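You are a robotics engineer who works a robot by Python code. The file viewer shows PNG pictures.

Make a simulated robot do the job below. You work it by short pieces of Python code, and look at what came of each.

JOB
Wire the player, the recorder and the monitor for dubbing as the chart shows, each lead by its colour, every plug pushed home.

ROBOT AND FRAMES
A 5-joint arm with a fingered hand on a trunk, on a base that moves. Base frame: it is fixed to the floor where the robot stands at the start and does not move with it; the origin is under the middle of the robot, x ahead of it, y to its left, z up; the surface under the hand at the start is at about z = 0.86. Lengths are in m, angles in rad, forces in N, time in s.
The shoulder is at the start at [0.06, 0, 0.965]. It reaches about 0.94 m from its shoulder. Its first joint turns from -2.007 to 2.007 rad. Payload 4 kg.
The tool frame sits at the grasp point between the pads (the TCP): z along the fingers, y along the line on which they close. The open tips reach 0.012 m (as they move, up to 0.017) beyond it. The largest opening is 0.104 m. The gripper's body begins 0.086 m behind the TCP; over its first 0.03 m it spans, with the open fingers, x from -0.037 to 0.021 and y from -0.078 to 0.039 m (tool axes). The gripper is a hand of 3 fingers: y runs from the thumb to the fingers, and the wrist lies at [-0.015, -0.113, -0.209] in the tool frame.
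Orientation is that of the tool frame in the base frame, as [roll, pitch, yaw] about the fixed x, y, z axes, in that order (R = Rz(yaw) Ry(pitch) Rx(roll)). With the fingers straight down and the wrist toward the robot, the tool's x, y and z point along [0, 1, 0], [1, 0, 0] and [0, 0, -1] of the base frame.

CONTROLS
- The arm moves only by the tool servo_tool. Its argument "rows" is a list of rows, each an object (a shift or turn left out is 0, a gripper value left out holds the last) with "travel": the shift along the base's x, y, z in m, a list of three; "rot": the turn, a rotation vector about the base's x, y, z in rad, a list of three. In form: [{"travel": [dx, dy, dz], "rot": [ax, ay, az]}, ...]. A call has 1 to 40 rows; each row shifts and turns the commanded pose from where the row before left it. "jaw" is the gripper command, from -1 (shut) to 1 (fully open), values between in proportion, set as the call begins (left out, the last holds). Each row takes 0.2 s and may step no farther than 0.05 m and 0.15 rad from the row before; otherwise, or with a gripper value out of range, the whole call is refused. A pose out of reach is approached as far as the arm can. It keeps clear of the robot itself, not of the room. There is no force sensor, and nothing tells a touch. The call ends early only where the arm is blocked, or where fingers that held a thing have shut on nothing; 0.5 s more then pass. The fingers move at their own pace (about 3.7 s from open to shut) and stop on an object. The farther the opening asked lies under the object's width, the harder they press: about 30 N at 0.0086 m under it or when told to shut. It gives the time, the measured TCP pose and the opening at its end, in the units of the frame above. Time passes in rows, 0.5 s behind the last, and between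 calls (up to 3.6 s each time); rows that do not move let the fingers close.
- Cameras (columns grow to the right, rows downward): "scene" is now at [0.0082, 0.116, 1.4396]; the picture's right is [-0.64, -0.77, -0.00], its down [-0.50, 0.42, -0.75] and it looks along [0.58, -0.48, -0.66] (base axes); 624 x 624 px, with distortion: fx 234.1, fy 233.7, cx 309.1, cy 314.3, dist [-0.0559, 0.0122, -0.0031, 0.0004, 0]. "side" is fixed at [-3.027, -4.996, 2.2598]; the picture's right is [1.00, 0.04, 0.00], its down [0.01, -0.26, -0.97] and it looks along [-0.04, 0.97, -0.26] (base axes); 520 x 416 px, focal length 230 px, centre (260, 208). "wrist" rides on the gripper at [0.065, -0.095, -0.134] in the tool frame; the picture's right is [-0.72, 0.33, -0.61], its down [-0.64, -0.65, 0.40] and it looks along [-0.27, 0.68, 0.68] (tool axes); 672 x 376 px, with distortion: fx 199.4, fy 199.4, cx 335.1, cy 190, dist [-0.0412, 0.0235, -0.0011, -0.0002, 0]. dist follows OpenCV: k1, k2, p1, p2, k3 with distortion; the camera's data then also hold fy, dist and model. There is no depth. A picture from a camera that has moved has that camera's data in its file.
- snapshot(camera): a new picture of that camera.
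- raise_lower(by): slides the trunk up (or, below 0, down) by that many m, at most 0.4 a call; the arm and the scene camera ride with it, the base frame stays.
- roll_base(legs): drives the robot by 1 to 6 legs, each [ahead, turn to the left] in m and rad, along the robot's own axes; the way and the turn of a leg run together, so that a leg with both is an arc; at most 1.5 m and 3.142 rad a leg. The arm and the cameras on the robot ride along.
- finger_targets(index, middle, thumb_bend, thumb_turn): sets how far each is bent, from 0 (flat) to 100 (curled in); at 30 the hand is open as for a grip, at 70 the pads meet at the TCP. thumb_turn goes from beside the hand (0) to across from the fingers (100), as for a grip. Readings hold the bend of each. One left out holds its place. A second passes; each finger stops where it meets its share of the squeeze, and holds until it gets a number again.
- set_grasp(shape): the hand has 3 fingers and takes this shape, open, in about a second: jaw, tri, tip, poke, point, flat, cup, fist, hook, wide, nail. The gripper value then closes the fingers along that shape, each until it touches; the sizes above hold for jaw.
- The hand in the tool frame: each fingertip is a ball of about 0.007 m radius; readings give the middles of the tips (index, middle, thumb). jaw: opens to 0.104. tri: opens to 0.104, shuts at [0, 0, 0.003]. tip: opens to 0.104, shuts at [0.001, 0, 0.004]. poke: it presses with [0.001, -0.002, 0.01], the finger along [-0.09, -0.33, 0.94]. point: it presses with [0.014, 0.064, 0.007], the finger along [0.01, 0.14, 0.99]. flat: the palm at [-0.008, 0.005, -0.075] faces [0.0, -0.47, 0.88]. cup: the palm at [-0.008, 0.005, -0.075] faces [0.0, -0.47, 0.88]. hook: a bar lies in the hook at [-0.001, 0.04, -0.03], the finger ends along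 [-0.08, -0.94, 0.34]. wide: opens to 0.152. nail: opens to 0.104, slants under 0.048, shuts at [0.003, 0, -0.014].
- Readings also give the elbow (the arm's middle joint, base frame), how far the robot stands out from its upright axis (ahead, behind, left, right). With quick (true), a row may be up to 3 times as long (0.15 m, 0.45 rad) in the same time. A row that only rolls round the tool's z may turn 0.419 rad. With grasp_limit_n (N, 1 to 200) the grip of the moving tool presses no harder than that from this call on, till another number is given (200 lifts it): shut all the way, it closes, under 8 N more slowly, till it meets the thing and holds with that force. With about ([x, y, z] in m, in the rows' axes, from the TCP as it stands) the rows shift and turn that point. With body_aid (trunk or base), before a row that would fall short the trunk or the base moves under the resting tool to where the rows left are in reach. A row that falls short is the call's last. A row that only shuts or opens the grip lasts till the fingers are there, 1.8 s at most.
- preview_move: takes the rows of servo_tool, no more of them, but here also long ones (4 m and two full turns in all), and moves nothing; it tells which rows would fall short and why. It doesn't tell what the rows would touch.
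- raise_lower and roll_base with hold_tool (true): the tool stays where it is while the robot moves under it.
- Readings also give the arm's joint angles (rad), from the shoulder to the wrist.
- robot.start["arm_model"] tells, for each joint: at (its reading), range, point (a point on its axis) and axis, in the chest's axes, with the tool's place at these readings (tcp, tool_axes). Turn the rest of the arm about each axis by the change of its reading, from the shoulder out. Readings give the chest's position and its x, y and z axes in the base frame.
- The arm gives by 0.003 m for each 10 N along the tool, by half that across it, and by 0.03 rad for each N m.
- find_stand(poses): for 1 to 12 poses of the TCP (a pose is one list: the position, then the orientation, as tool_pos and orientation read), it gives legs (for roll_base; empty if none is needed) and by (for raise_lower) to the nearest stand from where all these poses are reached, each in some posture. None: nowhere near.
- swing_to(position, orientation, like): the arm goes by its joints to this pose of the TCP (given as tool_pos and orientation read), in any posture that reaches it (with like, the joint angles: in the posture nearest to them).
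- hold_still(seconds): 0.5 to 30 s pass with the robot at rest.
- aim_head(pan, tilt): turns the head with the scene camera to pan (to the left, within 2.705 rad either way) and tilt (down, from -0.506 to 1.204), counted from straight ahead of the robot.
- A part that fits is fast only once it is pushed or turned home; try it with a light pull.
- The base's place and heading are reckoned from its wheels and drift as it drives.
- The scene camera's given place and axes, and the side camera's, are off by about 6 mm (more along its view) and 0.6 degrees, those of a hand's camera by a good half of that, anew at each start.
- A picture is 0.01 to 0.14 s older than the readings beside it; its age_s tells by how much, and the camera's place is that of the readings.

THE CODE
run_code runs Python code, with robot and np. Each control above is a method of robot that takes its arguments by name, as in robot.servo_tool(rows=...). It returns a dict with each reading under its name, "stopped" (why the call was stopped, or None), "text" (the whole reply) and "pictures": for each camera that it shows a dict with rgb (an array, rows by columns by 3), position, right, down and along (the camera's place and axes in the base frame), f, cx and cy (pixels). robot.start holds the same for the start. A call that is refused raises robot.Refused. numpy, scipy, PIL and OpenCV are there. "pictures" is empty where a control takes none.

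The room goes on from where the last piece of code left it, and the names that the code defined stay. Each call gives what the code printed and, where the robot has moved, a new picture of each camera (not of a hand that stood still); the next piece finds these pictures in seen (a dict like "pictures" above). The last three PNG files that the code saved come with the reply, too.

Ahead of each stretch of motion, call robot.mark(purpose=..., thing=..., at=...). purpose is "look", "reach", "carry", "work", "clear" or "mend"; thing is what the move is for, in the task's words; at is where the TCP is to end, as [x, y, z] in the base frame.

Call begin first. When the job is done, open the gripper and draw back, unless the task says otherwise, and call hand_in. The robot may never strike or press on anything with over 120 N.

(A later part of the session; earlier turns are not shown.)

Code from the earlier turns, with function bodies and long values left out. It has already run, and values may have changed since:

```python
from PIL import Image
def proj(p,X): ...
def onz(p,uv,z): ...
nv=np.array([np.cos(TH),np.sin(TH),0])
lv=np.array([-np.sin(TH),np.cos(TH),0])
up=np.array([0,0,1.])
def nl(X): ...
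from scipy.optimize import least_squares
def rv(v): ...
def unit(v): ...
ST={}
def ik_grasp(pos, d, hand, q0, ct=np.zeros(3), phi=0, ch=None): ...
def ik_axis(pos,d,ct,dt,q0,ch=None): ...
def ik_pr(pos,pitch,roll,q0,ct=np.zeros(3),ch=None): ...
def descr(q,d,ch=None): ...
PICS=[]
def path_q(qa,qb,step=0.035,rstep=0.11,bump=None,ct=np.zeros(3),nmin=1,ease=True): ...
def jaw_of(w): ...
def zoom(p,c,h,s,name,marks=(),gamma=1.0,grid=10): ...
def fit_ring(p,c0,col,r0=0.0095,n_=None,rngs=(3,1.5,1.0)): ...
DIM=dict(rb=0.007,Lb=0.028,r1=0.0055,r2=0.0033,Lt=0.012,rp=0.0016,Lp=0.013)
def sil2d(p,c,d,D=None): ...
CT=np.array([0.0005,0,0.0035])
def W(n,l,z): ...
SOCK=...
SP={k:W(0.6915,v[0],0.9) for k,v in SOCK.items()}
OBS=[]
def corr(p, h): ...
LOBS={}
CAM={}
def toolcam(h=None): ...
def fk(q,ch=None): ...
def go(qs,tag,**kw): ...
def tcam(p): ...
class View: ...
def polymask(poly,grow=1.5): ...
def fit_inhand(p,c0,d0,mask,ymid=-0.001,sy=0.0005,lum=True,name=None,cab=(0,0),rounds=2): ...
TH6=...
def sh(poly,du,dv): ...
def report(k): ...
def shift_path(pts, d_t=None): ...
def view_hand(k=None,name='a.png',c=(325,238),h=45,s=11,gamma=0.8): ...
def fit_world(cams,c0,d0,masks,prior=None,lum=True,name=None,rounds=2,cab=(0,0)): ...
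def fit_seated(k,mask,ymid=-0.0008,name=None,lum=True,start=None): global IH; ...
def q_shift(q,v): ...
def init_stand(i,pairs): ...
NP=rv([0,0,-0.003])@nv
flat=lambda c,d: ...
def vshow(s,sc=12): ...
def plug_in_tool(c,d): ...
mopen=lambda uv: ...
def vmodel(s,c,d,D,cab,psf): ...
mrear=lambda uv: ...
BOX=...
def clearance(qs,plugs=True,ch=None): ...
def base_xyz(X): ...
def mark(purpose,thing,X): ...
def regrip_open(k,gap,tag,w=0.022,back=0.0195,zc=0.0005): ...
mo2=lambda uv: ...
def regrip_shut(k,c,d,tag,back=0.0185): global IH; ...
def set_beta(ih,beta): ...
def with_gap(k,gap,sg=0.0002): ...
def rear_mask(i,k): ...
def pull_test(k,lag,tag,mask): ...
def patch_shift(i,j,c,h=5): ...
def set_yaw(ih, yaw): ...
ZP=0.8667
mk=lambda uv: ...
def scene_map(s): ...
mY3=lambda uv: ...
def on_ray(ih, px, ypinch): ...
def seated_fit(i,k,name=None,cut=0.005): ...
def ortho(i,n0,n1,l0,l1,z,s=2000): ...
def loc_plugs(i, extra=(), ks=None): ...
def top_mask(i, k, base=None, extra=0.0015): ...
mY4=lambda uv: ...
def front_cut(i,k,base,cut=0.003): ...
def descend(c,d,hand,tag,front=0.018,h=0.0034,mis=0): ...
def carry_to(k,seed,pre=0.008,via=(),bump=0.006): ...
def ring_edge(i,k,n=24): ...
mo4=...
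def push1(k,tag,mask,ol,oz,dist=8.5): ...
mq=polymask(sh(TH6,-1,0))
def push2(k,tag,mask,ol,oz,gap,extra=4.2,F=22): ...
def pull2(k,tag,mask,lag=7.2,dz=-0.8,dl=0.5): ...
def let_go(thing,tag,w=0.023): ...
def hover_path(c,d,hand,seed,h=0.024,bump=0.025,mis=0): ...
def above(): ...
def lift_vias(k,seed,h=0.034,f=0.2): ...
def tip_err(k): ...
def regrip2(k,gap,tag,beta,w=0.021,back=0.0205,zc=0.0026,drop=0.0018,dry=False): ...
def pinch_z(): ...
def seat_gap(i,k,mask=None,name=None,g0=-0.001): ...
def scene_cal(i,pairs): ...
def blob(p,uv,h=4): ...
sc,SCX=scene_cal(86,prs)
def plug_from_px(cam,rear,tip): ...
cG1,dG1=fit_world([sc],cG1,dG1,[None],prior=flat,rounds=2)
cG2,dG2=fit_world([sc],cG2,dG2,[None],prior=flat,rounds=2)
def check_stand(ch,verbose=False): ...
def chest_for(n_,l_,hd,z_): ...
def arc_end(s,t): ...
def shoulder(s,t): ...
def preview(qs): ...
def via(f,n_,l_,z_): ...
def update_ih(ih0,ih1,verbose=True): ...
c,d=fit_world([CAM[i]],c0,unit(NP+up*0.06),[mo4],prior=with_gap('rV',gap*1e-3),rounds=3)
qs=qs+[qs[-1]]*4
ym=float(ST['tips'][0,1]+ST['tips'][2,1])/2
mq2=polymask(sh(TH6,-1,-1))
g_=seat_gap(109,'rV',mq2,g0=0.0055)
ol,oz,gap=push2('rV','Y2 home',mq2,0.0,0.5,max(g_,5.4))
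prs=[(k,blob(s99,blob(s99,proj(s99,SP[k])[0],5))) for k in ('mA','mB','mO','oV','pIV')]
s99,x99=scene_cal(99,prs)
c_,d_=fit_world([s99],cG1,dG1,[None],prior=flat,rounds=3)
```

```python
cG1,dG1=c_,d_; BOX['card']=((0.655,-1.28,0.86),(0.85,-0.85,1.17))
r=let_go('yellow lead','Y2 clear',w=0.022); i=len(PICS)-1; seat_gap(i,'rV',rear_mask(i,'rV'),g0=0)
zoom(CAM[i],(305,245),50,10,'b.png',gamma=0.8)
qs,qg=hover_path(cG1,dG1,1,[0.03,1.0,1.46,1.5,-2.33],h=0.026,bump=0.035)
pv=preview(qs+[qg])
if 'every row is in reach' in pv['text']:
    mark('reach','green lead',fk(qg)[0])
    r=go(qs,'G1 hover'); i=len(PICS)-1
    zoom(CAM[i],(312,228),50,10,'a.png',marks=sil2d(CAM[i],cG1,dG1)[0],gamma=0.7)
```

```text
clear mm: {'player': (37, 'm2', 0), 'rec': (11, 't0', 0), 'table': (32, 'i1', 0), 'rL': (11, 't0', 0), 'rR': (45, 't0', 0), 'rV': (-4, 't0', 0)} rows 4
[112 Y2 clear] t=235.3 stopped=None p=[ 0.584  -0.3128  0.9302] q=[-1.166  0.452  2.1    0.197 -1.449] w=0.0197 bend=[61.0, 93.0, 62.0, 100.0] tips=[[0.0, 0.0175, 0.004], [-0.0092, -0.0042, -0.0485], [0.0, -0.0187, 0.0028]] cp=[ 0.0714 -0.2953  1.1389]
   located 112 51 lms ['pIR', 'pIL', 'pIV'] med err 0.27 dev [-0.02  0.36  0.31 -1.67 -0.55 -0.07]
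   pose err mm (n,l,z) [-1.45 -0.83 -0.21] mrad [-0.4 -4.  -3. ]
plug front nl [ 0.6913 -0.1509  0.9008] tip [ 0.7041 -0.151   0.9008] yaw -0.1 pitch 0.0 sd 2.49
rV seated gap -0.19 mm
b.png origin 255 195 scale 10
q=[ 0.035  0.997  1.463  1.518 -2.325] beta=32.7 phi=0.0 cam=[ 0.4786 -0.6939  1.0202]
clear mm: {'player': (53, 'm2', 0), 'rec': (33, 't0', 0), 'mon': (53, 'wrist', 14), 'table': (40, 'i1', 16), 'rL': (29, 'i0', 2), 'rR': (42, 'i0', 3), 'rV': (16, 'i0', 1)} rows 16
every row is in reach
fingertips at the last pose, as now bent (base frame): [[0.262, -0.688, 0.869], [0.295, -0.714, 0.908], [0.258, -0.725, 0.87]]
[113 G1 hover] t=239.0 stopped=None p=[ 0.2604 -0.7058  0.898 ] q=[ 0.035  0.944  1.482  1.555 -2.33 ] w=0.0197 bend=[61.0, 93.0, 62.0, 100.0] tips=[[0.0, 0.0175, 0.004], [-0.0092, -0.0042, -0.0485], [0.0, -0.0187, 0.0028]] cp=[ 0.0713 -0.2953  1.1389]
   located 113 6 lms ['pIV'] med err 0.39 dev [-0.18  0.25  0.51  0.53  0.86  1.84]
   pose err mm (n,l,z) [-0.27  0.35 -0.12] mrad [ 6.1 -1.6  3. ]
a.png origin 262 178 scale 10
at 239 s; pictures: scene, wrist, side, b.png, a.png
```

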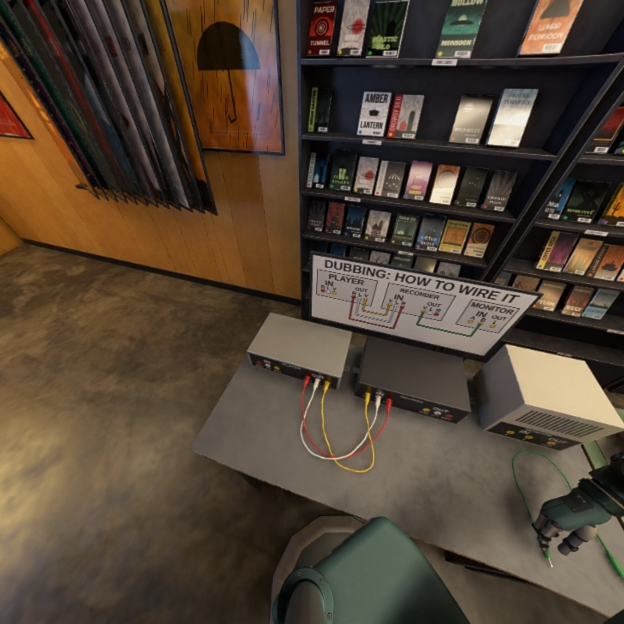

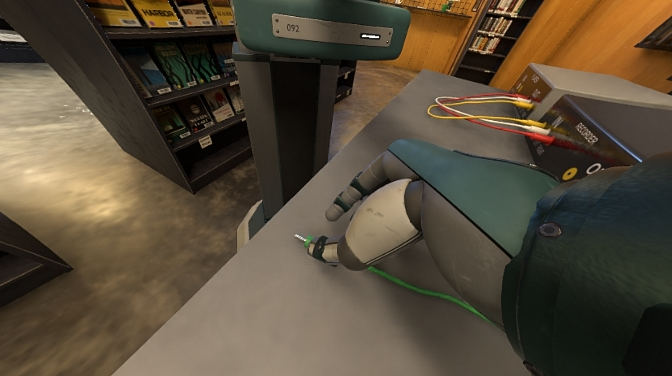

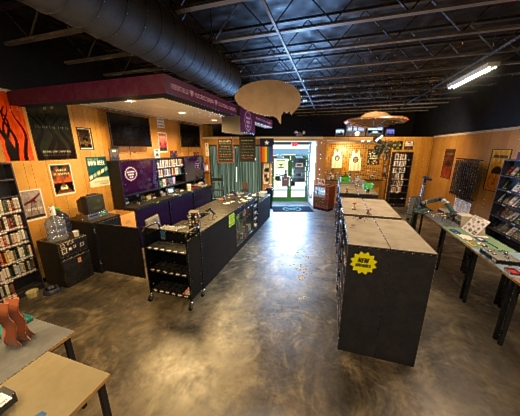

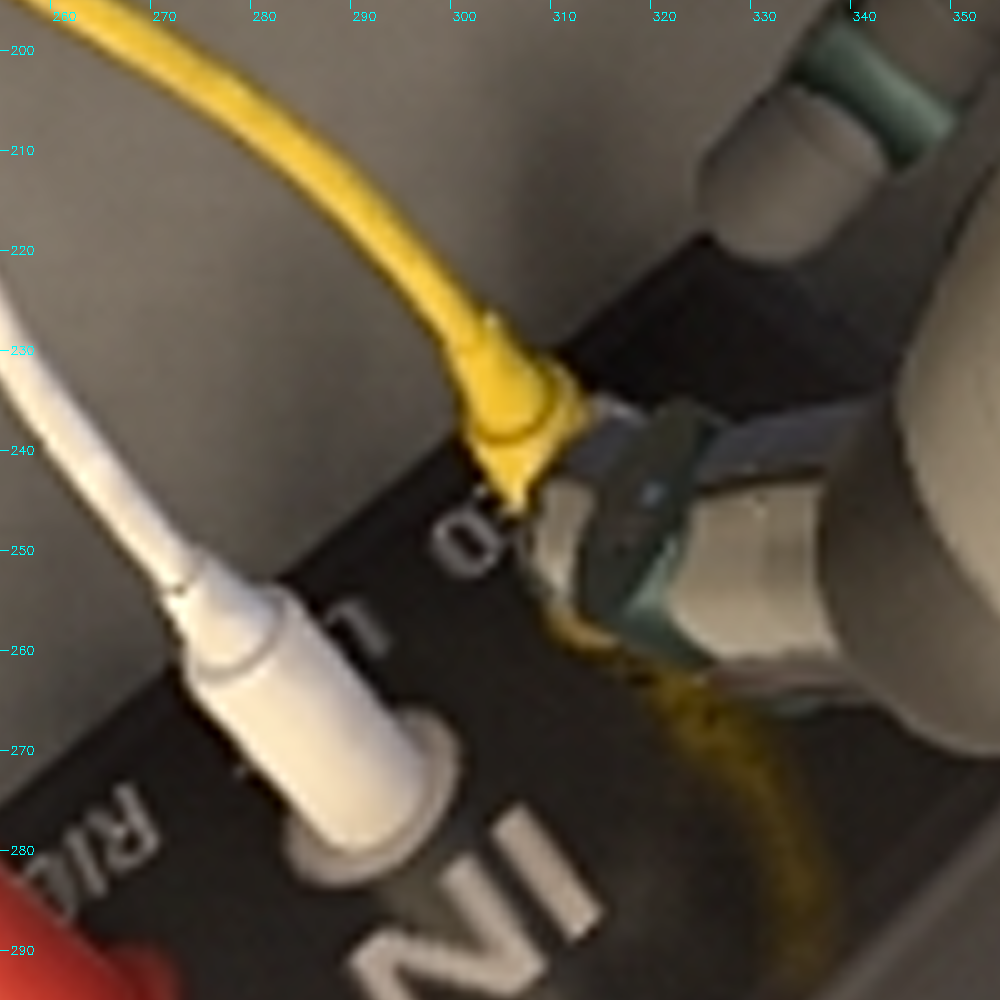

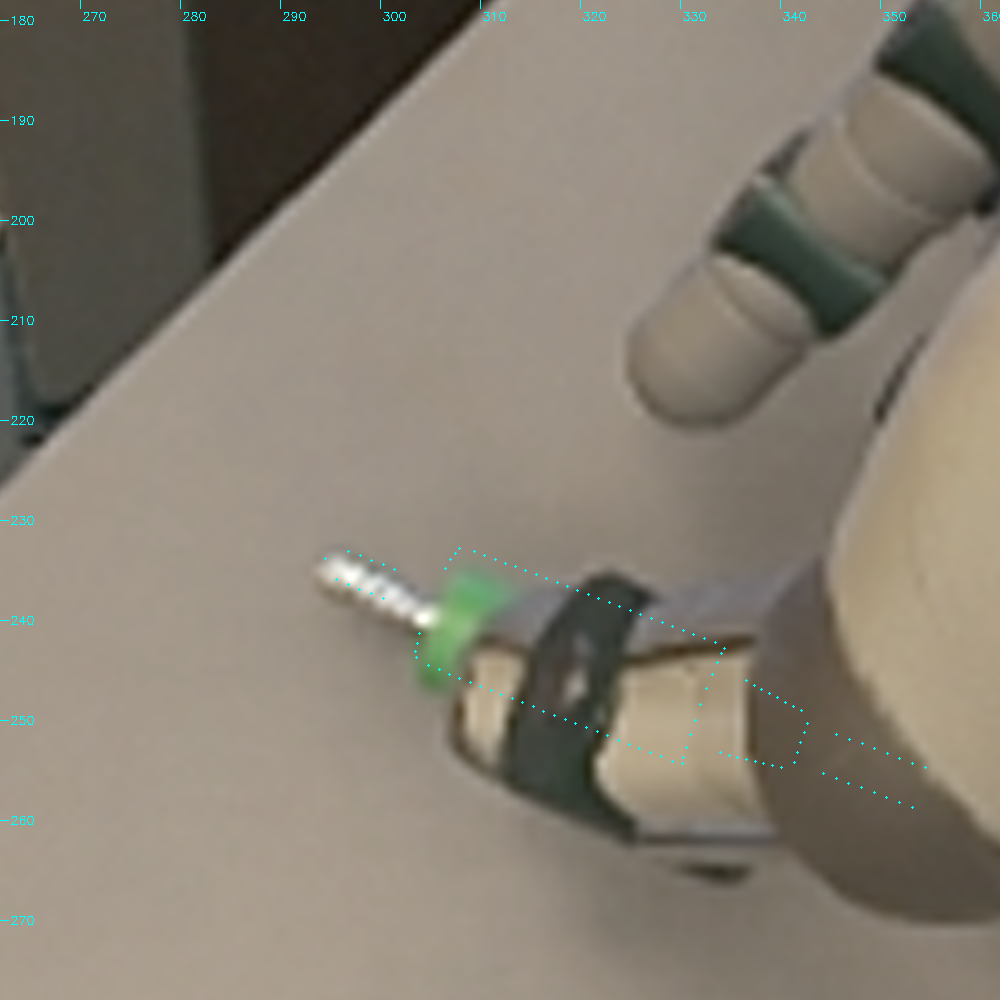

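```python
print(len(LOBS)); 
try:
    u,r_,rms,fr=fit_ring(CAM[113],SP['oV'],SOCK['oV'][1],n_=NP,rngs=(2.5,1.2,1.0)); print(u,proj(CAM[113],SP['oV']),r_,rms,fr)
except Exception as e: print(e)
side=np.cross(up,dG1)
c_,d_=fit_world([CAM[113]],cG1-lv*0.002,dG1,[mo4],prior=flat,rounds=3)
cG1,dG1=fit_world([CAM[113]],c_,dG1,[mo4],prior=lambda c,d:flat(c,d)+[d@side/0.003],rounds=3)
pos=cG1-dG1*0.018; pos[2]=ZP+0.009
qg,e=ik_grasp(pos,dG1,1,ST['qc'],ct=CT); qs=path_q(ST['qc'],qg,step=0.008,ct=CT); clearance(qs)
r=go(qs,'G1 low',jaw=jaw_of(0.024)); i=len(PICS)-1; plug_in_tool(cG1,dG1)
zoom(CAM[i],(318,232),40,12,'a.png',marks=sil2d(CAM[i],cG1,dG1)[0],gamma=0.8);
```

```text
7228
[569.101 173.475] [[568.5709 173.01  ]] 0.009565869997794607 0.0645646390615576 1.0
plug front nl [ 0.4267 -0.6079  0.8667] tip [ 0.414  -0.6097  0.8667] yaw -172.1 pitch 0.0 sd 1.92
plug front nl [ 0.4266 -0.6076  0.8667] tip [ 0.414  -0.6097  0.8667] yaw -170.3 pitch 0.0 sd 1.89
clear mm: {'mon': (56, 'wrist', 4), 'table': (20, 'i1', 4)} rows 4
[114 G1 low] t=240.2 stopped=None p=[ 0.2626 -0.7077  0.8797] q=[ 0.033  0.988  1.461  1.525 -2.323] w=0.0209 bend=[60.0, 93.0, 62.0, 100.0] tips=[[0.0, 0.0175, 0.004], [-0.0092, -0.0042, -0.0485], [0.0004, -0.0201, 0.0024]] cp=[ 0.0714 -0.2956  1.1389]
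   located 114 25 lms ['pIV', 'oV'] med err 0.29 dev [ 0.16 -1.24  0.63 -0.96  1.73  2.05]
   pose err mm (n,l,z) [0.38 1.53 0.04] mrad [-3.1  0.8 -0.6]
plug in tool: pinch [-4.38 -1.41 11.11] front 18.6 beta 32.6 yaw -0.0 tips above axis 9.04
a.png origin 278 192 scale 12
at 240 s; pictures: scene, wrist, side, a.png
```

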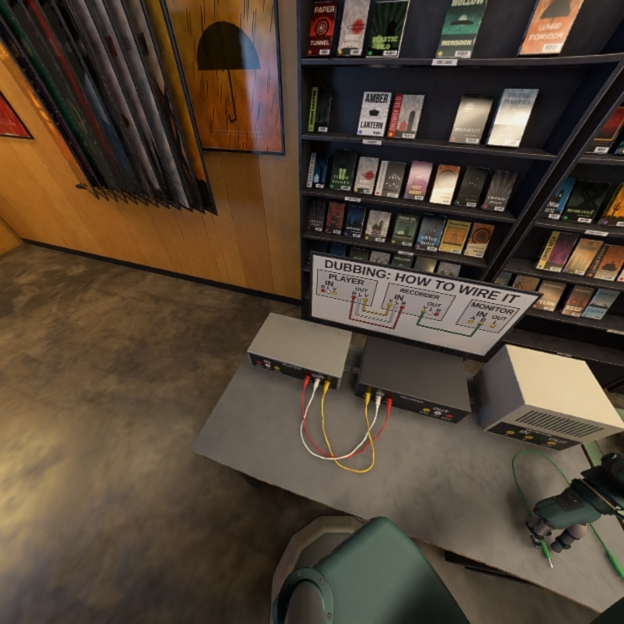

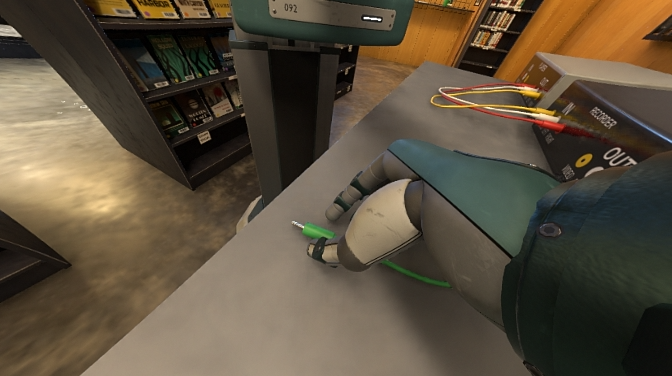

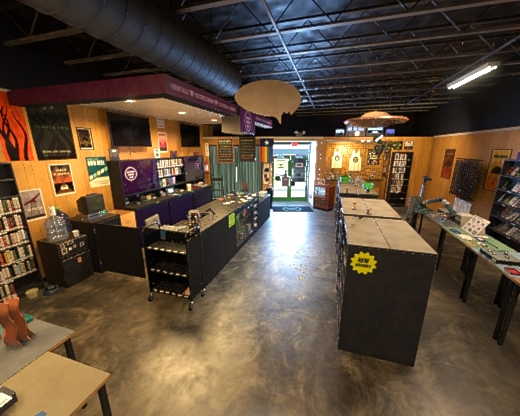

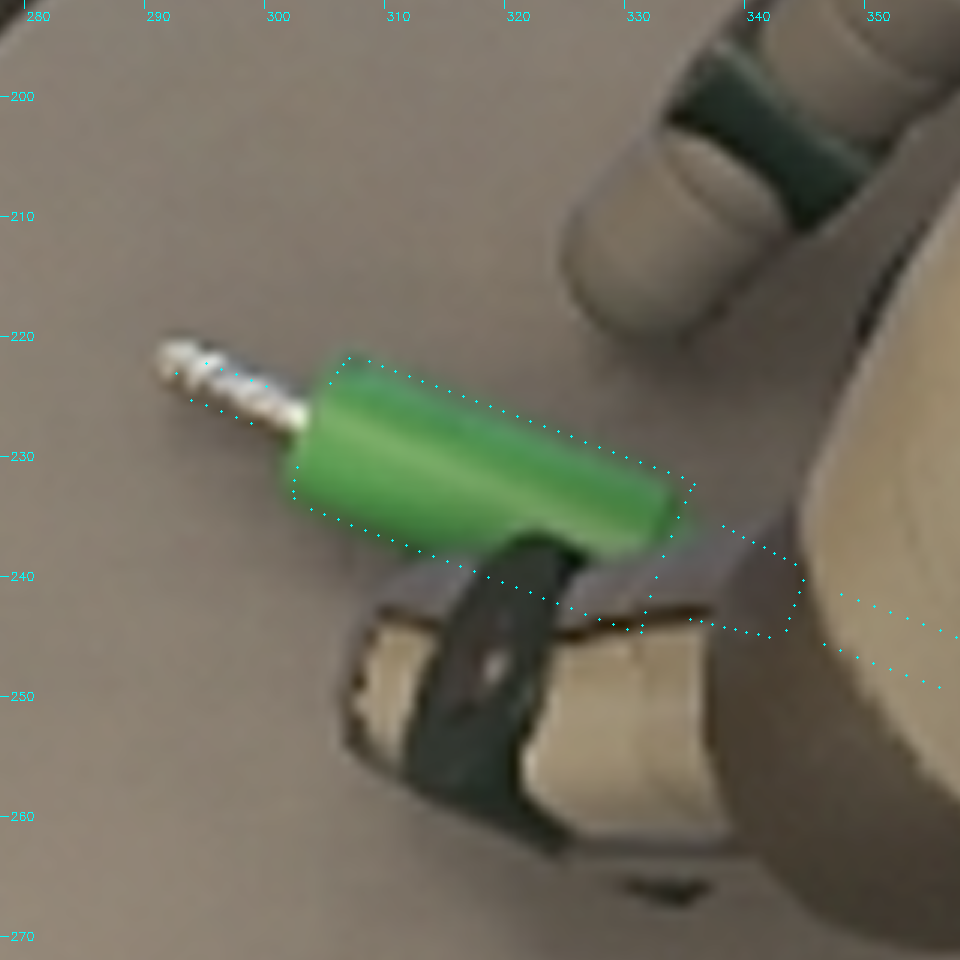

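```python
mo5=polymask([(305.5,256),(306,245),(310,239),(316,238),(323,235.5),(328,238),(337,237.5),(345,233),(350,220),(420,185),(420,280),(306,280)])
cG1,dG1=fit_world([CAM[114]],cG1,dG1,[mo5],prior=flat,rounds=3); plug_in_tool(cG1,dG1)
c_,d_=fit_world([CAM[114]],cG1,dG1,[mo5],prior=lambda c,d:[d[2]/0.001],rounds=3)
c_,d_=fit_world([CAM[114],CAM[113]],cG1,dG1,[mo5,mo4],prior=lambda c,d:[d[2]/0.001],rounds=3)
dh=np.cross(up,ST['RR'][:,1]); mis=np.degrees(np.arcsin(np.cross(dG1,unit(dh))[2])); print('mis',mis)
pos=cG1-dG1*0.0185; pos[2]=ZP+0.0034; dg=rv([0,0,np.radians(mis*0.6)])@dG1
qg,e=ik_grasp(pos,dg,1,ST['qc'],ct=CT+[0,-0.0008,0]); print(descr(qg,dG1)); qs=path_q(ST['qc'],qg,step=0.003,ct=CT)
r=go(qs,'G1 down'); i=len(PICS)-1; plug_in_tool(cG1,dG1)
zoom(CAM[i],(318,232),40,12,'a.png',marks=sil2d(CAM[i],cG1,dG1)[0],gamma=0.8);
```

```text
plug front nl [ 0.4257 -0.607   0.8667] tip [ 0.413  -0.6088  0.8667] yaw -171.5 pitch 0.0 sd 1.83
plug in tool: pinch [-4.36 -1.09 11.13] front 19.4 beta 32.6 yaw 1.2 tips above axis 9.04
plug front nl [ 0.4248 -0.6057  0.8641] tip [ 0.4121 -0.6074  0.8641] yaw -172.2 pitch 0.0 sd 1.71
plug front nl [ 0.4308 -0.6142  0.8801] tip [ 0.4182 -0.6161  0.8801] yaw -171.2 pitch 0.0 sd 1.89
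mis 1.2003586531082793
q=[ 0.033  1.001  1.457  1.523 -2.311] beta=33.3 phi=0.0 cam=[ 0.4801 -0.6939  1.0204]
[115 G1 down] t=240.9 stopped=None p=[ 0.2627 -0.7063  0.873 ] q=[ 0.035  1.002  1.454  1.524 -2.313] w=0.0209 bend=[60.0, 93.0, 62.0, 100.0] tips=[[0.0, 0.0175, 0.004], [-0.0092, -0.0042, -0.0485], [0.0004, -0.0201, 0.0024]] cp=[ 0.0713 -0.2956  1.1389]
   located 115 30 lms ['pIV', 'oV'] med err 0.24 dev [-0.02 -1.24  0.82 -1.49 -0.16  1.17]
   pose err mm (n,l,z) [-0.42  0.3   0.8 ] mrad [-4.3 -0.9 -0.7]
plug in tool: pinch [-1.79 -1.13  7.02] front 18.1 beta 33.2 yaw 0.7 tips above axis 4.20
a.png origin 278 192 scale 12
at 241 s; pictures: scene, wrist, side, a.png
```

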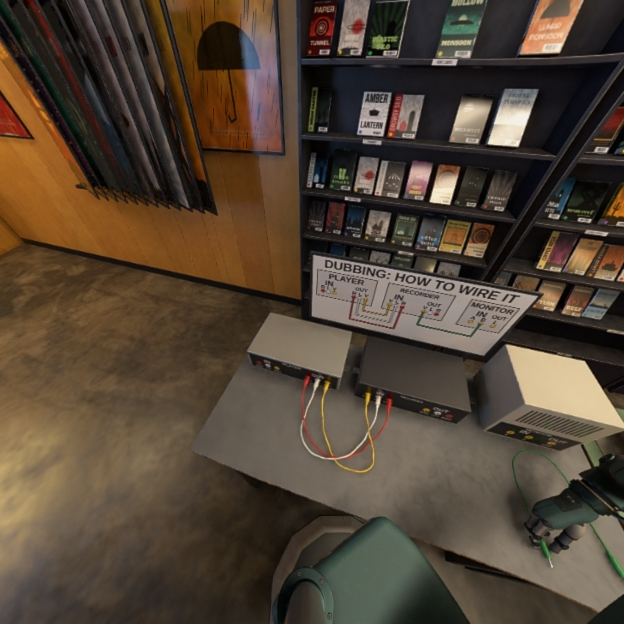

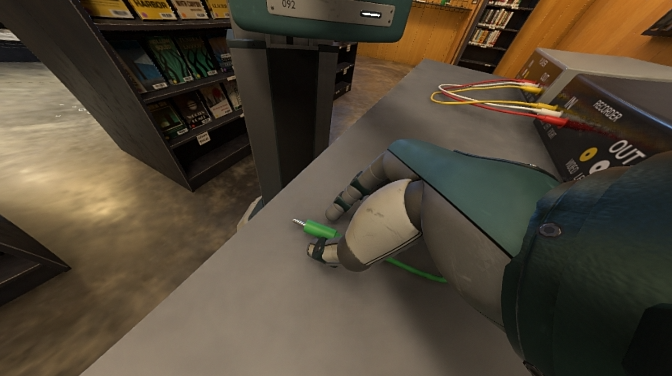

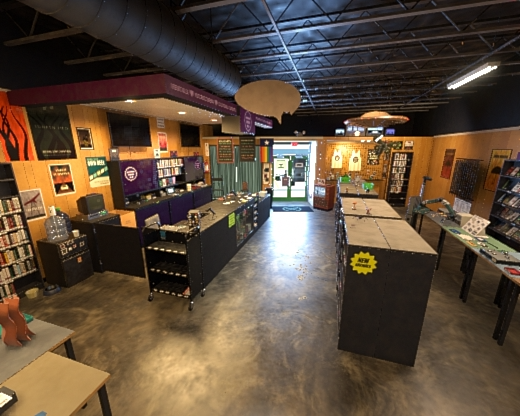

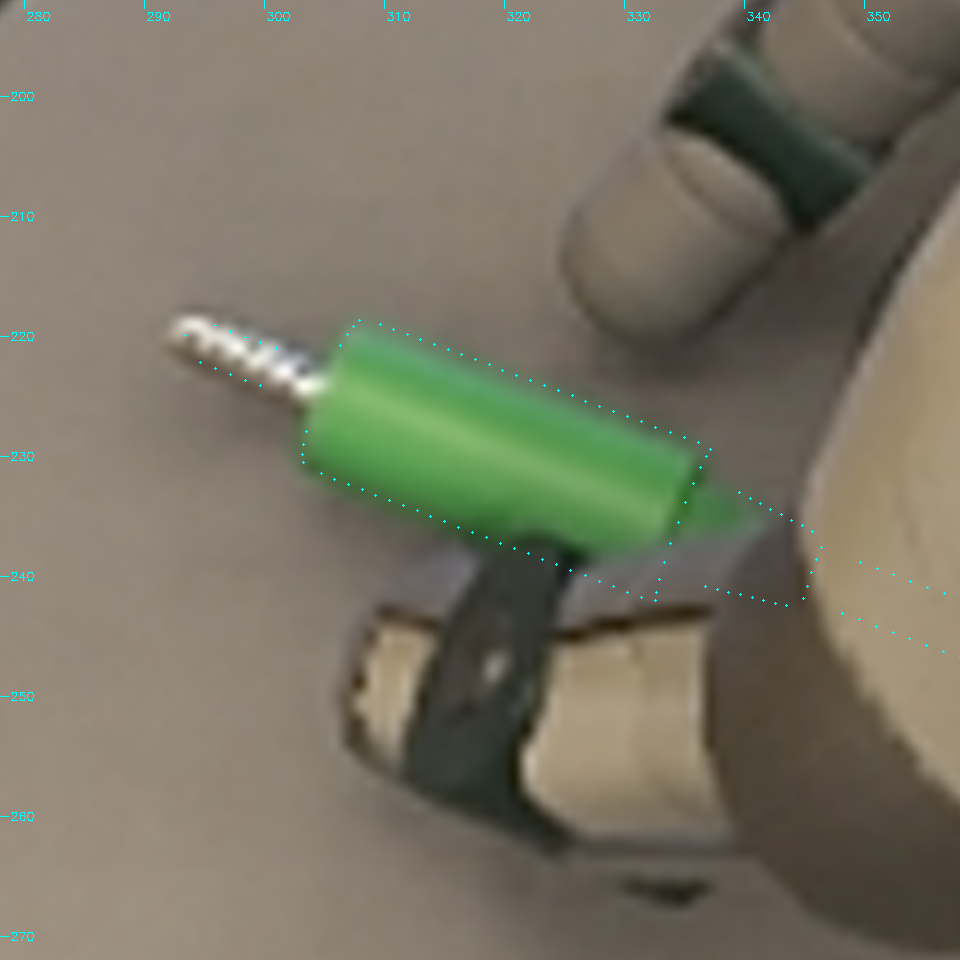

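```python
qs=[ST['qc'],q_shift(ST['qc'],-up*0.0008)]; qs=qs+[qs[-1]]*4
r=go(qs,'G1 shut',jaw=-1,grasp_limit_n=8); i=len(PICS)-1; IH=plug_in_tool(cG1,dG1)
zoom(CAM[i],(318,232),40,12,'a.png',marks=sil2d(CAM[i],cG1,dG1)[0],gamma=0.8);
```

```text
[116 G1 shut] t=242.6 stopped=None p=[ 0.2625 -0.7076  0.8729] q=[ 0.035  1.004  1.452  1.522 -2.313] w=0.0045 bend=[66.0, 98.0, 66.0, 100.0] tips=[[0.0013, 0.0089, 0.0047], [-0.009, -0.0043, -0.0536], [0.0016, -0.0128, 0.003]] cp=[ 0.0714 -0.2954  1.1389]
   located 116 34 lms ['oV'] med err 0.24 dev [ 0.22 -0.92  0.45 -0.73  0.7   0.48]
   pose err mm (n,l,z) [-0.36 -0.39 -0.06] mrad [-0.3 -0.8 -0. ]
plug in tool: pinch [-1.32 -0.8   6.3 ] front 17.7 beta 33.1 yaw 0.7 tips above axis 3.33
a.png origin 278 192 scale 12
at 243 s; pictures: scene, wrist, side, a.png
```

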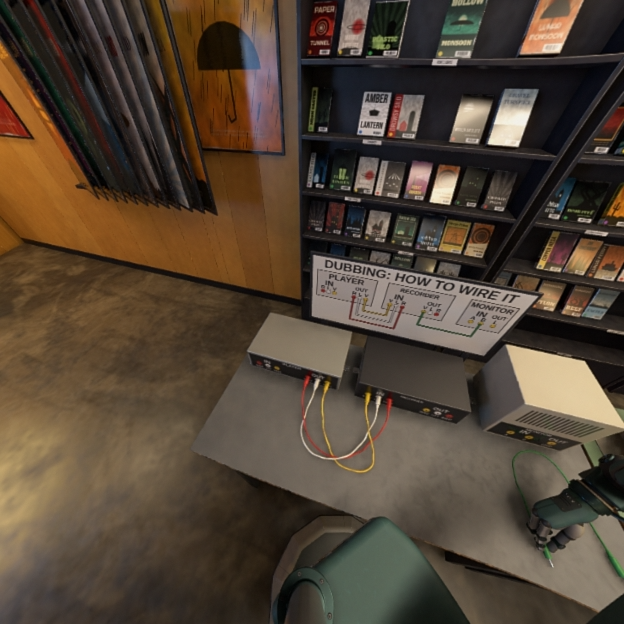

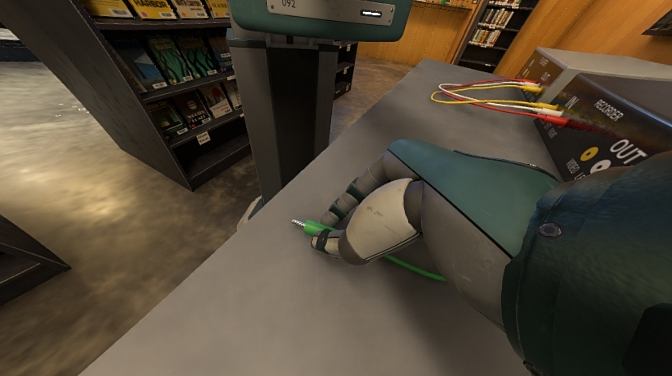

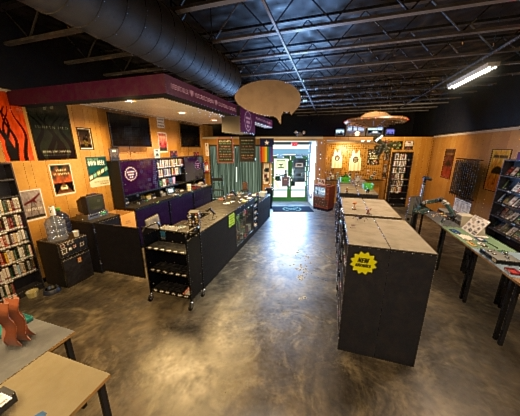

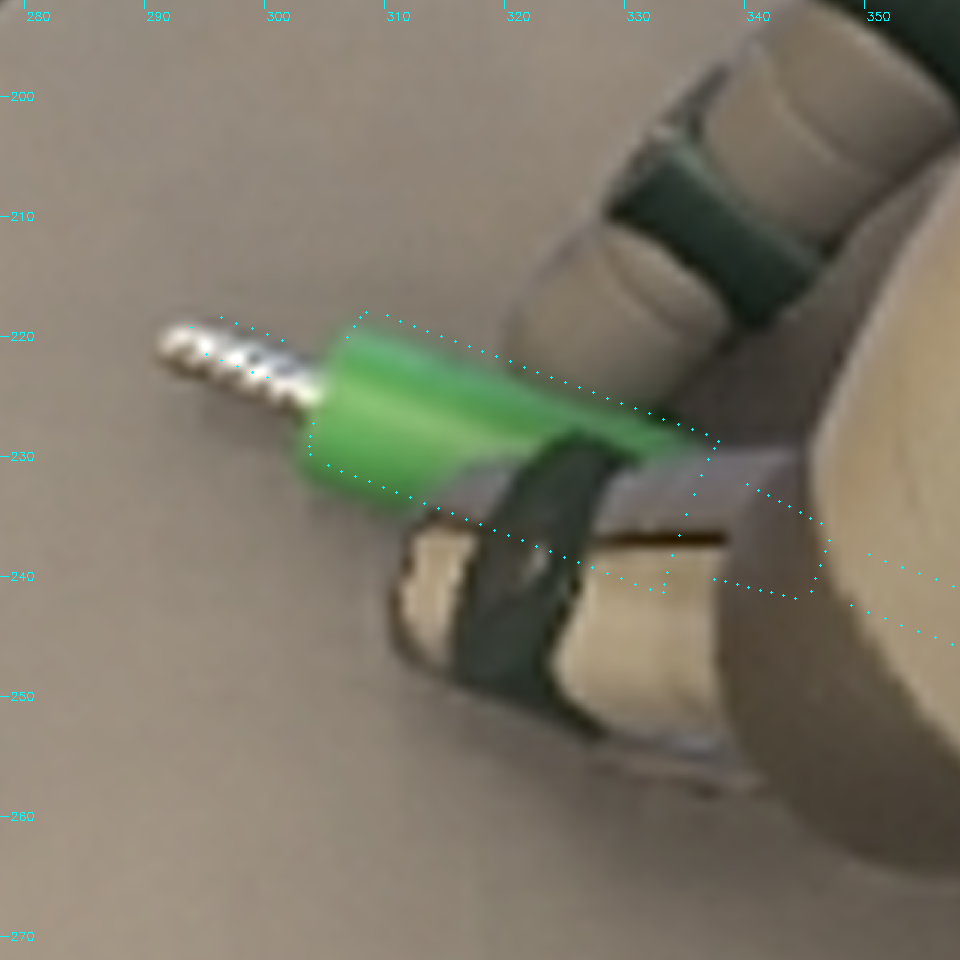

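```python
THG=[(310,247),(310.5,237),(313,233),(316,230.5),(321,229.5),(326,227.3),(330,228),(332,230),(340,229.5),(346,228),(350,208),(420,185),(420,280),(310,280)]
mG=polymask(THG)
c,d=fit_world([CAM[116]],cG1,dG1,[mG],prior=flat,rounds=3,name='b.png'); IH0=plug_in_tool(c,d); IH=IH0; print('tip',(IH[0]+IH[1]*DIM['Lp'])*1e3,proj(toolcam(),IH[0]+IH[1]*DIM['Lp']))
seed=[-0.076,0.633,1.988,-0.063,1.178]; tip_t=IH[0]+IH[1]*DIM['Lp']
q0=ST['qc']; qa,e=ik_axis(SP['mB']-NP*0.02,NP,tip_t,IH[1],np.array(seed))
def via2(fr,fp,n_,l_,z_):
    qi=q0+(qa-q0)*fp; q,e=ik_pr(W(n_,l_,z_),qi[1:4].sum(),q0[4]+(qa[4]-q0[4])*fr,qi); assert e<1e-4,(fr,e); return q
def show_path(qs):
    for q in qs:
        p,R=fk(q); d=R@IH[1]; print(np.round(nl(p)[0],3),'hd %4.0f pitch %3.0f phi %3.0f tipz %.3f'%(np.degrees(np.arctan2(d@lv,d@nv)),np.degrees(np.arcsin(d[2])),np.degrees(np.arcsin(-R[2,1])),(p+R@tip_t)[2]),np.round(q,2))
V=[q_shift(q0,up*0.008),via2(0.12,0.08,0.445,-0.592,0.902),via2(0.45,0.5,0.485,-0.565,0.912),via2(0.8,0.85,0.565,-0.59,0.912)]
qs=carry_to('mB',seed,via=V); show_path(qs); pv=preview(qs)
```

```text
plug front nl [ 0.4253 -0.608   0.8667] tip [ 0.4128 -0.6107  0.8667] yaw -167.8 pitch 0.0 sd 2.03
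plug in tool: pinch [-1.35 -0.61  6.27] front 18.3 beta 33.1 yaw -3.0 tips above axis 3.33
tip [24.6803 -2.2365 23.2779] [[292.4614 220.5109]]
q=[-0.059  0.613  2.01  -0.031  1.222] beta=33.1 phi=21.8 cam=[ 0.6351 -0.5926  1.0789]
clear mm: {'mon': (30, 't0', 37), 'table': (14, 'i1', 0)} rows 37
[ 0.445 -0.603  0.873] hd -168 pitch   0 phi   0 tipz 0.867 [ 0.04  1.    1.46  1.52 -2.31]
[ 0.445 -0.603  0.881] hd -168 pitch   0 phi   0 tipz 0.875 [ 0.04  0.98  1.47  1.53 -2.31]
[ 0.445 -0.602  0.888] hd -170 pitch   1 phi   2 tipz 0.883 [ 0.03  0.96  1.49  1.52 -2.26]
[ 0.445 -0.598  0.895] hd -174 pitch   4 phi   7 tipz 0.891 [ 0.02  0.93  1.51  1.49 -2.13]
[ 0.445 -0.594  0.9  ] hd  179 pitch   7 phi  12 tipz 0.898 [ 0.01  0.9   1.54  1.45 -1.99]
[ 0.445 -0.592  0.902] hd  174 pitch   9 phi  17 tipz 0.902 [ 0.01  0.88  1.57  1.41 -1.87]
[ 0.446 -0.589  0.904] hd  169 pitch   9 phi  22 tipz 0.904 [ 0.    0.86  1.6   1.36 -1.76]
[ 0.448 -0.587  0.905] hd  164 pitch   8 phi  26 tipz 0.905 [-0.    0.83  1.62  1.31 -1.66]
[ 0.45  -0.584  0.906] hd  159 pitch   7 phi  31 tipz 0.906 [-0.01  0.81  1.65  1.26 -1.55]
[ 0.454 -0.581  0.908] hd  154 pitch   5 phi  35 tipz 0.906 [-0.01  0.78  1.69  1.2  -1.45]
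[ 0.457 -0.578  0.909] hd  149 pitch   3 phi  38 tipz 0.906 [-0.02  0.75  1.72  1.15 -1.35]
[ 0.461 -0.576  0.91 ] hd  144 pitch  -0 phi  41 tipz 0.905 [-0.03  0.72  1.75  1.08 -1.25]
[ 0.466 -0.573  0.91 ] hd  139 pitch  -3 phi  43 tipz 0.904 [-0.03  0.69  1.79  1.02 -1.15]
[ 0.47  -0.571  0.911] hd  134 pitch  -7 phi  44 tipz 0.903 [-0.04  0.66  1.82  0.96 -1.05]
[ 0.475 -0.568  0.911] hd  128 pitch -10 phi  44 tipz 0.902 [-0.04  0.64  1.85  0.9  -0.95]
[ 0.48  -0.567  0.912] hd  123 pitch -13 phi  44 tipz 0.900 [-0.04  0.61  1.88  0.85 -0.85]
[ 0.484 -0.565  0.912] hd  117 pitch -16 phi  43 tipz 0.899 [-0.04  0.59  1.91  0.79 -0.75]
[ 0.489 -0.564  0.912] hd  112 pitch -19 phi  42 tipz 0.898 [-0.04  0.57  1.93  0.74 -0.64]
[ 0.494 -0.564  0.912] hd  105 pitch -21 phi  40 tipz 0.896 [-0.04  0.55  1.95  0.69 -0.54]
[ 0.499 -0.565  0.912] hd   99 pitch -23 phi  38 tipz 0.895 [-0.04  0.54  1.97  0.65 -0.44]
[ 0.505 -0.566  0.912] hd   92 pitch -25 phi  36 tipz 0.894 [-0.04  0.53  1.99  0.6  -0.34]
[ 0.511 -0.568  0.912] hd   86 pitch -26 phi  33 tipz 0.894 [-0.03  0.52  2.    0.55 -0.25]
[ 0.517 -0.57   0.912] hd   79 pitch -27 phi  31 tipz 0.893 [-0.03  0.51  2.02  0.51 -0.15]
[ 0.524 -0.573  0.912] hd   72 pitch -27 phi  29 tipz 0.893 [-0.03  0.5   2.03  0.46 -0.05]
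[ 0.531 -0.576  0.912] hd   65 pitch -27 phi  26 tipz 0.893 [-0.03  0.49  2.05  0.42  0.05]
[ 0.538 -0.579  0.912] hd   58 pitch -27 phi  24 tipz 0.893 [-0.02  0.49  2.06  0.37  0.16]
[ 0.546 -0.582  0.912] hd   51 pitch -25 phi  22 tipz 0.893 [-0.02  0.48  2.07  0.33  0.26]
[ 0.554 -0.586  0.912] hd   44 pitch -24 phi  21 tipz 0.894 [-0.02  0.48  2.08  0.28  0.36]
[ 0.562 -0.589  0.912] hd   38 pitch -22 phi  20 tipz 0.895 [-0.02  0.48  2.09  0.23  0.46]
[ 0.571 -0.592  0.912] hd   31 pitch -19 phi  19 tipz 0.896 [-0.02  0.49  2.1   0.18  0.57]
[ 0.581 -0.598  0.911] hd   24 pitch -16 phi  18 tipz 0.897 [-0.02  0.5   2.1   0.13  0.7 ]
[ 0.594 -0.606  0.91 ] hd   17 pitch -11 phi  18 tipz 0.898 [-0.03  0.52  2.1   0.07  0.84]
[ 0.606 -0.613  0.909] hd   10 pitch  -7 phi  18 tipz 0.899 [-0.03  0.54  2.1   0.01  0.97]
[ 0.618 -0.62   0.907] hd    5 pitch  -4 phi  19 tipz 0.900 [-0.03  0.56  2.08 -0.03  1.09]
[ 0.629 -0.625  0.906] hd    1 pitch  -1 phi  21 tipz 0.900 [-0.04  0.58  2.07 -0.06  1.17]
[ 0.637 -0.627  0.906] hd   -0 pitch   0 phi  21 tipz 0.901 [-0.05  0.6   2.05 -0.06  1.21]
[ 0.644 -0.627  0.906] hd   -0 pitch   0 phi  21 tipz 0.901 [-0.05  0.61  2.03 -0.05  1.22]
[ 0.649 -0.627  0.906] hd   -0 pitch   0 phi  22 tipz 0.901 [-0.06  0.61  2.01 -0.03  1.22]
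every row is in reach
fingertips at the last pose, as now bent (base frame): [[0.452, -0.795, 0.899], [0.413, -0.785, 0.945], [0.457, -0.775, 0.909]]
at 243 s; pictures: scene, wrist, side, b.png
```

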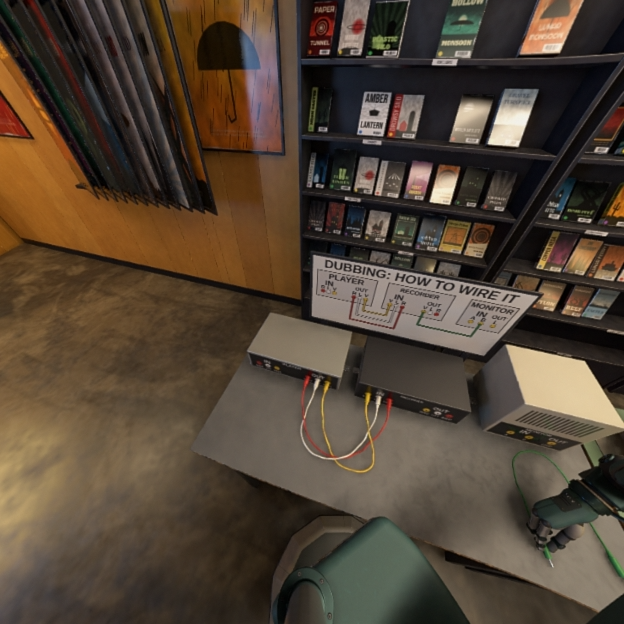

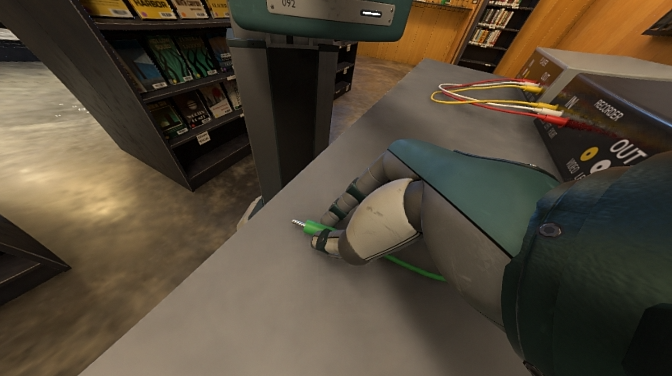

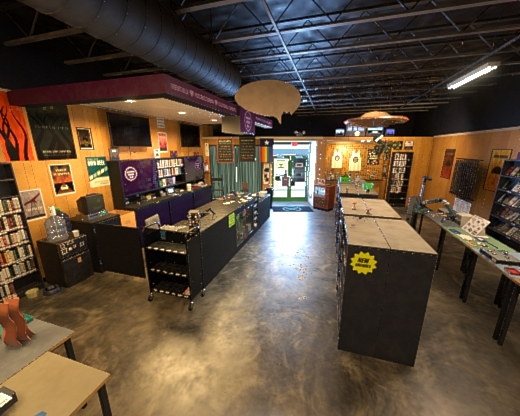

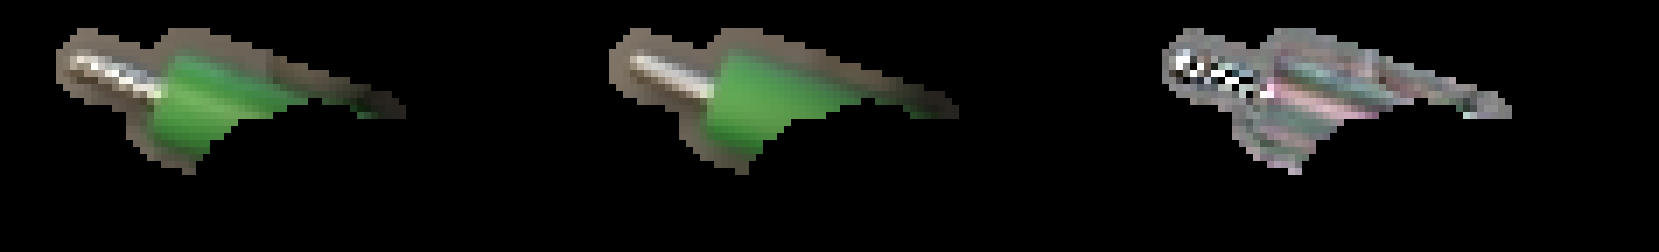

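```python
def ih_from_tip(tip,beta,yaw,hand=1):
    sb,sy=np.sin(np.radians([beta,yaw])); d=np.array([hand*np.sqrt(1-sb*sb-sy*sy),sy,sb]); return tip-d*DIM['Lp'],d
IH0=IH=ih_from_tip(tip_t,33.1,-1.0)
qa,e=ik_axis(SP['mB']-NP*0.02,NP,tip_t,IH[1],np.array(seed))
V=[q_shift(q0,up*0.008),via2(0.12,0.08,0.44,-0.588,0.902),via2(0.45,0.5,0.47,-0.54,0.912),via2(0.8,0.85,0.56,-0.57,0.912)]
qs=carry_to('mB',seed,via=V,pre=0.009)
mark('carry','green lead',fk(qs[-1])[0])
r=go(qs,'G1 pre'); i=len(PICS)-1; report('mB')
view_hand('mB',c=(305,228),h=45,s=11,gamma=0.8)
```

```text
q=[-0.056  0.612  2.029 -0.083  1.18 ] beta=33.1 phi=19.6 cam=[ 0.631  -0.5874  1.077 ]
clear mm: {'mon': (32, 't0', 37), 'table': (14, 'i1', 0)} rows 37
[117 G1 pre] t=250.5 stopped=None p=[ 0.4493 -0.7869  0.9055] q=[-0.056  0.618  2.028 -0.093  1.18 ] w=0.0031 bend=[67.0, 98.0, 67.0, 100.0] tips=[[0.0008, 0.0086, 0.0056], [-0.0087, -0.0034, -0.0546], [0.0016, -0.0128, 0.003]] cp=[ 0.0713 -0.2955  1.1389]
   located 117 6 lms ['mA', 'mB', 'mO'] med err 0.15 dev [ 0.1   1.17 -0.16 -1.98  0.63  0.5 ]
   pose err mm (n,l,z) [ 0.09  0.45 -0.31] mrad [-3.6 -2.  -0.3]
tip rel mB: n -8.90 l 0.43 z -0.22 mm; yaw -0.0 pitch 0.2 deg
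a.png origin 260 183 scale 11
at 250 s; pictures: scene, wrist, side, a.png
```

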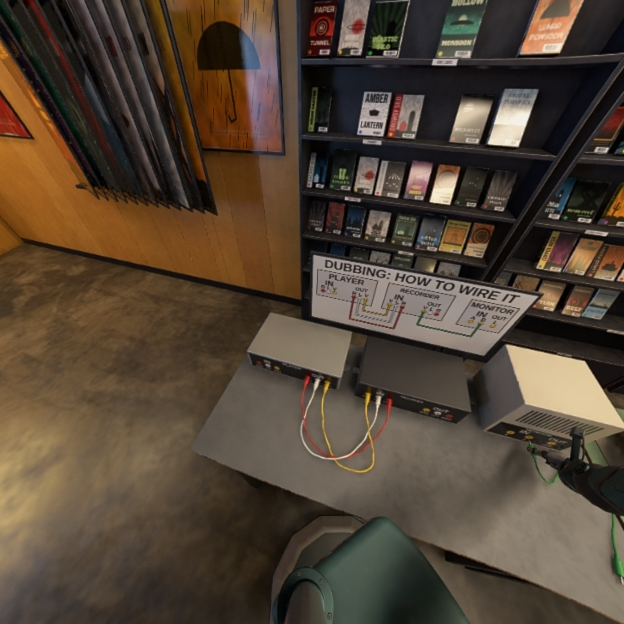

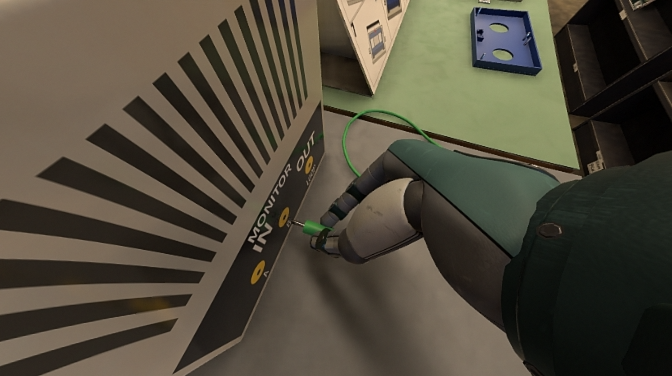

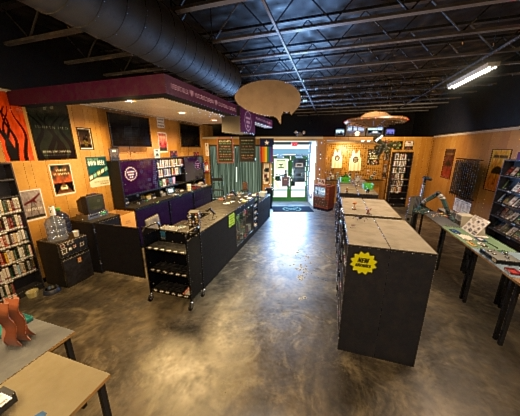

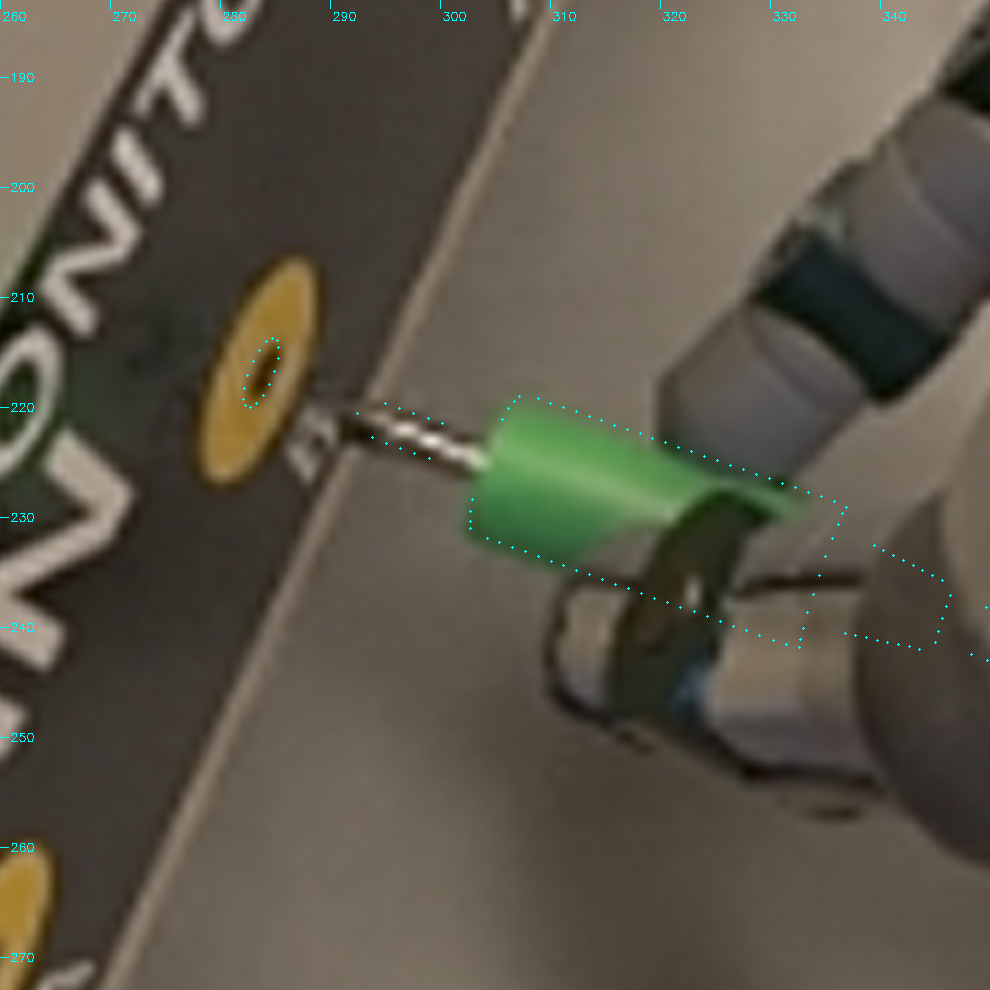

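```python
IDXG=[(319.5,221),(320,216),(328,208),(345,195),(352,205),(338,223),(331,227),(326,225)]
mG2=lambda uv:polymask(sh(THG,-0.7,0))(uv)&polymask(IDXG,grow=0.5)(uv)
ih116=fit_inhand(PICS[116]['w'],IH0[0],IH0[1],mG2,ymid=-0.0017,sy=0.00005,rounds=3)
ih117=fit_inhand(PICS[117]['w'],IH0[0],IH0[1],mG2,ymid=-0.0017,sy=0.00005,rounds=3,name='b.png')
def update_ih2(ih0,ia,ib,ss=(-0.0128,0.0,0.012),sg=(0.2,0.12,0.2)):
    t=toolcam(); P=lambda ih:np.array([proj(t,ih[0]-ih[1]*s)[0] for s in ss]); obs=P(ih0)+P(ib)-P(ia); print('px shift',np.round(P(ib)-P(ia),2).tolist())
    g=ih0[0]+ih0[1]*((CT-ih0[0])@ih0[1]); ax=unit(np.cross(ih0[1],[0,1,0]))
    def un(x):
        R=rv(np.array([0,1,0])*x[3]+ax*x[4]); return g+x[:3]+R@(ih0[0]-g),R@ih0[1]
    x=least_squares(lambda x:np.r_[((P(un(x))-obs)/np.array(sg)[:,None]).ravel(),x[:3]/0.0004,x[3]/0.03,x[4]/0.015],np.zeros(5),x_scale=1e-3).x; c,d=un(x)
    print('shift',np.round(x[:3]*1e3,2),'beta %.1f yaw %.1f'%(np.degrees(np.arcsin(d[2])),np.degrees(np.arcsin(d[1]))),'tip',np.round((c+d*DIM['Lp'])*1e3,2)); return c,d
IH=update_ih2(IH0,IH0,ih117); report('mB')
ims=[zoom(tcam(PICS[j]['w']),(312,226),25,14,None,gamma=0.9,marks=sil2d(toolcam(),*ih)[0]) for j,ih in ((116,IH0),(117,IH))]
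Image.fromarray(np.hstack(ims)).save('a.png')
print([(o[1],np.round(o[2]-proj(CAM[117],SP[o[1]])[0],2)) for o in OBS if o[0]==117])
```

```text
in hand: pinch pt mm [-0.89 -1.7   5.78] front 18.0 d [ 0.876  -0.0797  0.4756] beta 28.4 yaw -4.6 tip mm [26.05 -4.15 20.4 ] tip px [291.7467 220.2376] sd 2.01 sig [0.05 0.03 0.02 0.2  0.08]
in hand: pinch pt mm [-1.38 -1.67  6.24] front 18.5 d [ 0.8317 -0.0257  0.5546] beta 33.7 yaw -1.5 tip mm [24.63 -2.48 23.59] tip px [292.2279 220.8478] sd 2.11 sig [0.05 0.02 0.02 0.3  0.08]
px shift [[-0.23, 0.34], [-0.19, 0.16], [-0.15, 0.0]]
shift [ 0.11 -0.03  0.05] beta 33.6 yaw -1.3 tip [24.63 -2.44 23.58]
tip rel mB: n -8.78 l 0.71 z -0.42 mm; yaw 0.5 pitch -0.2 deg
[('mA', array([0.04, 0.05])), ('mB', array([-0.02, -0.19])), ('mO', array([-0.  ,  0.04]))]
at 250 s; pictures: b.png, a.png
```

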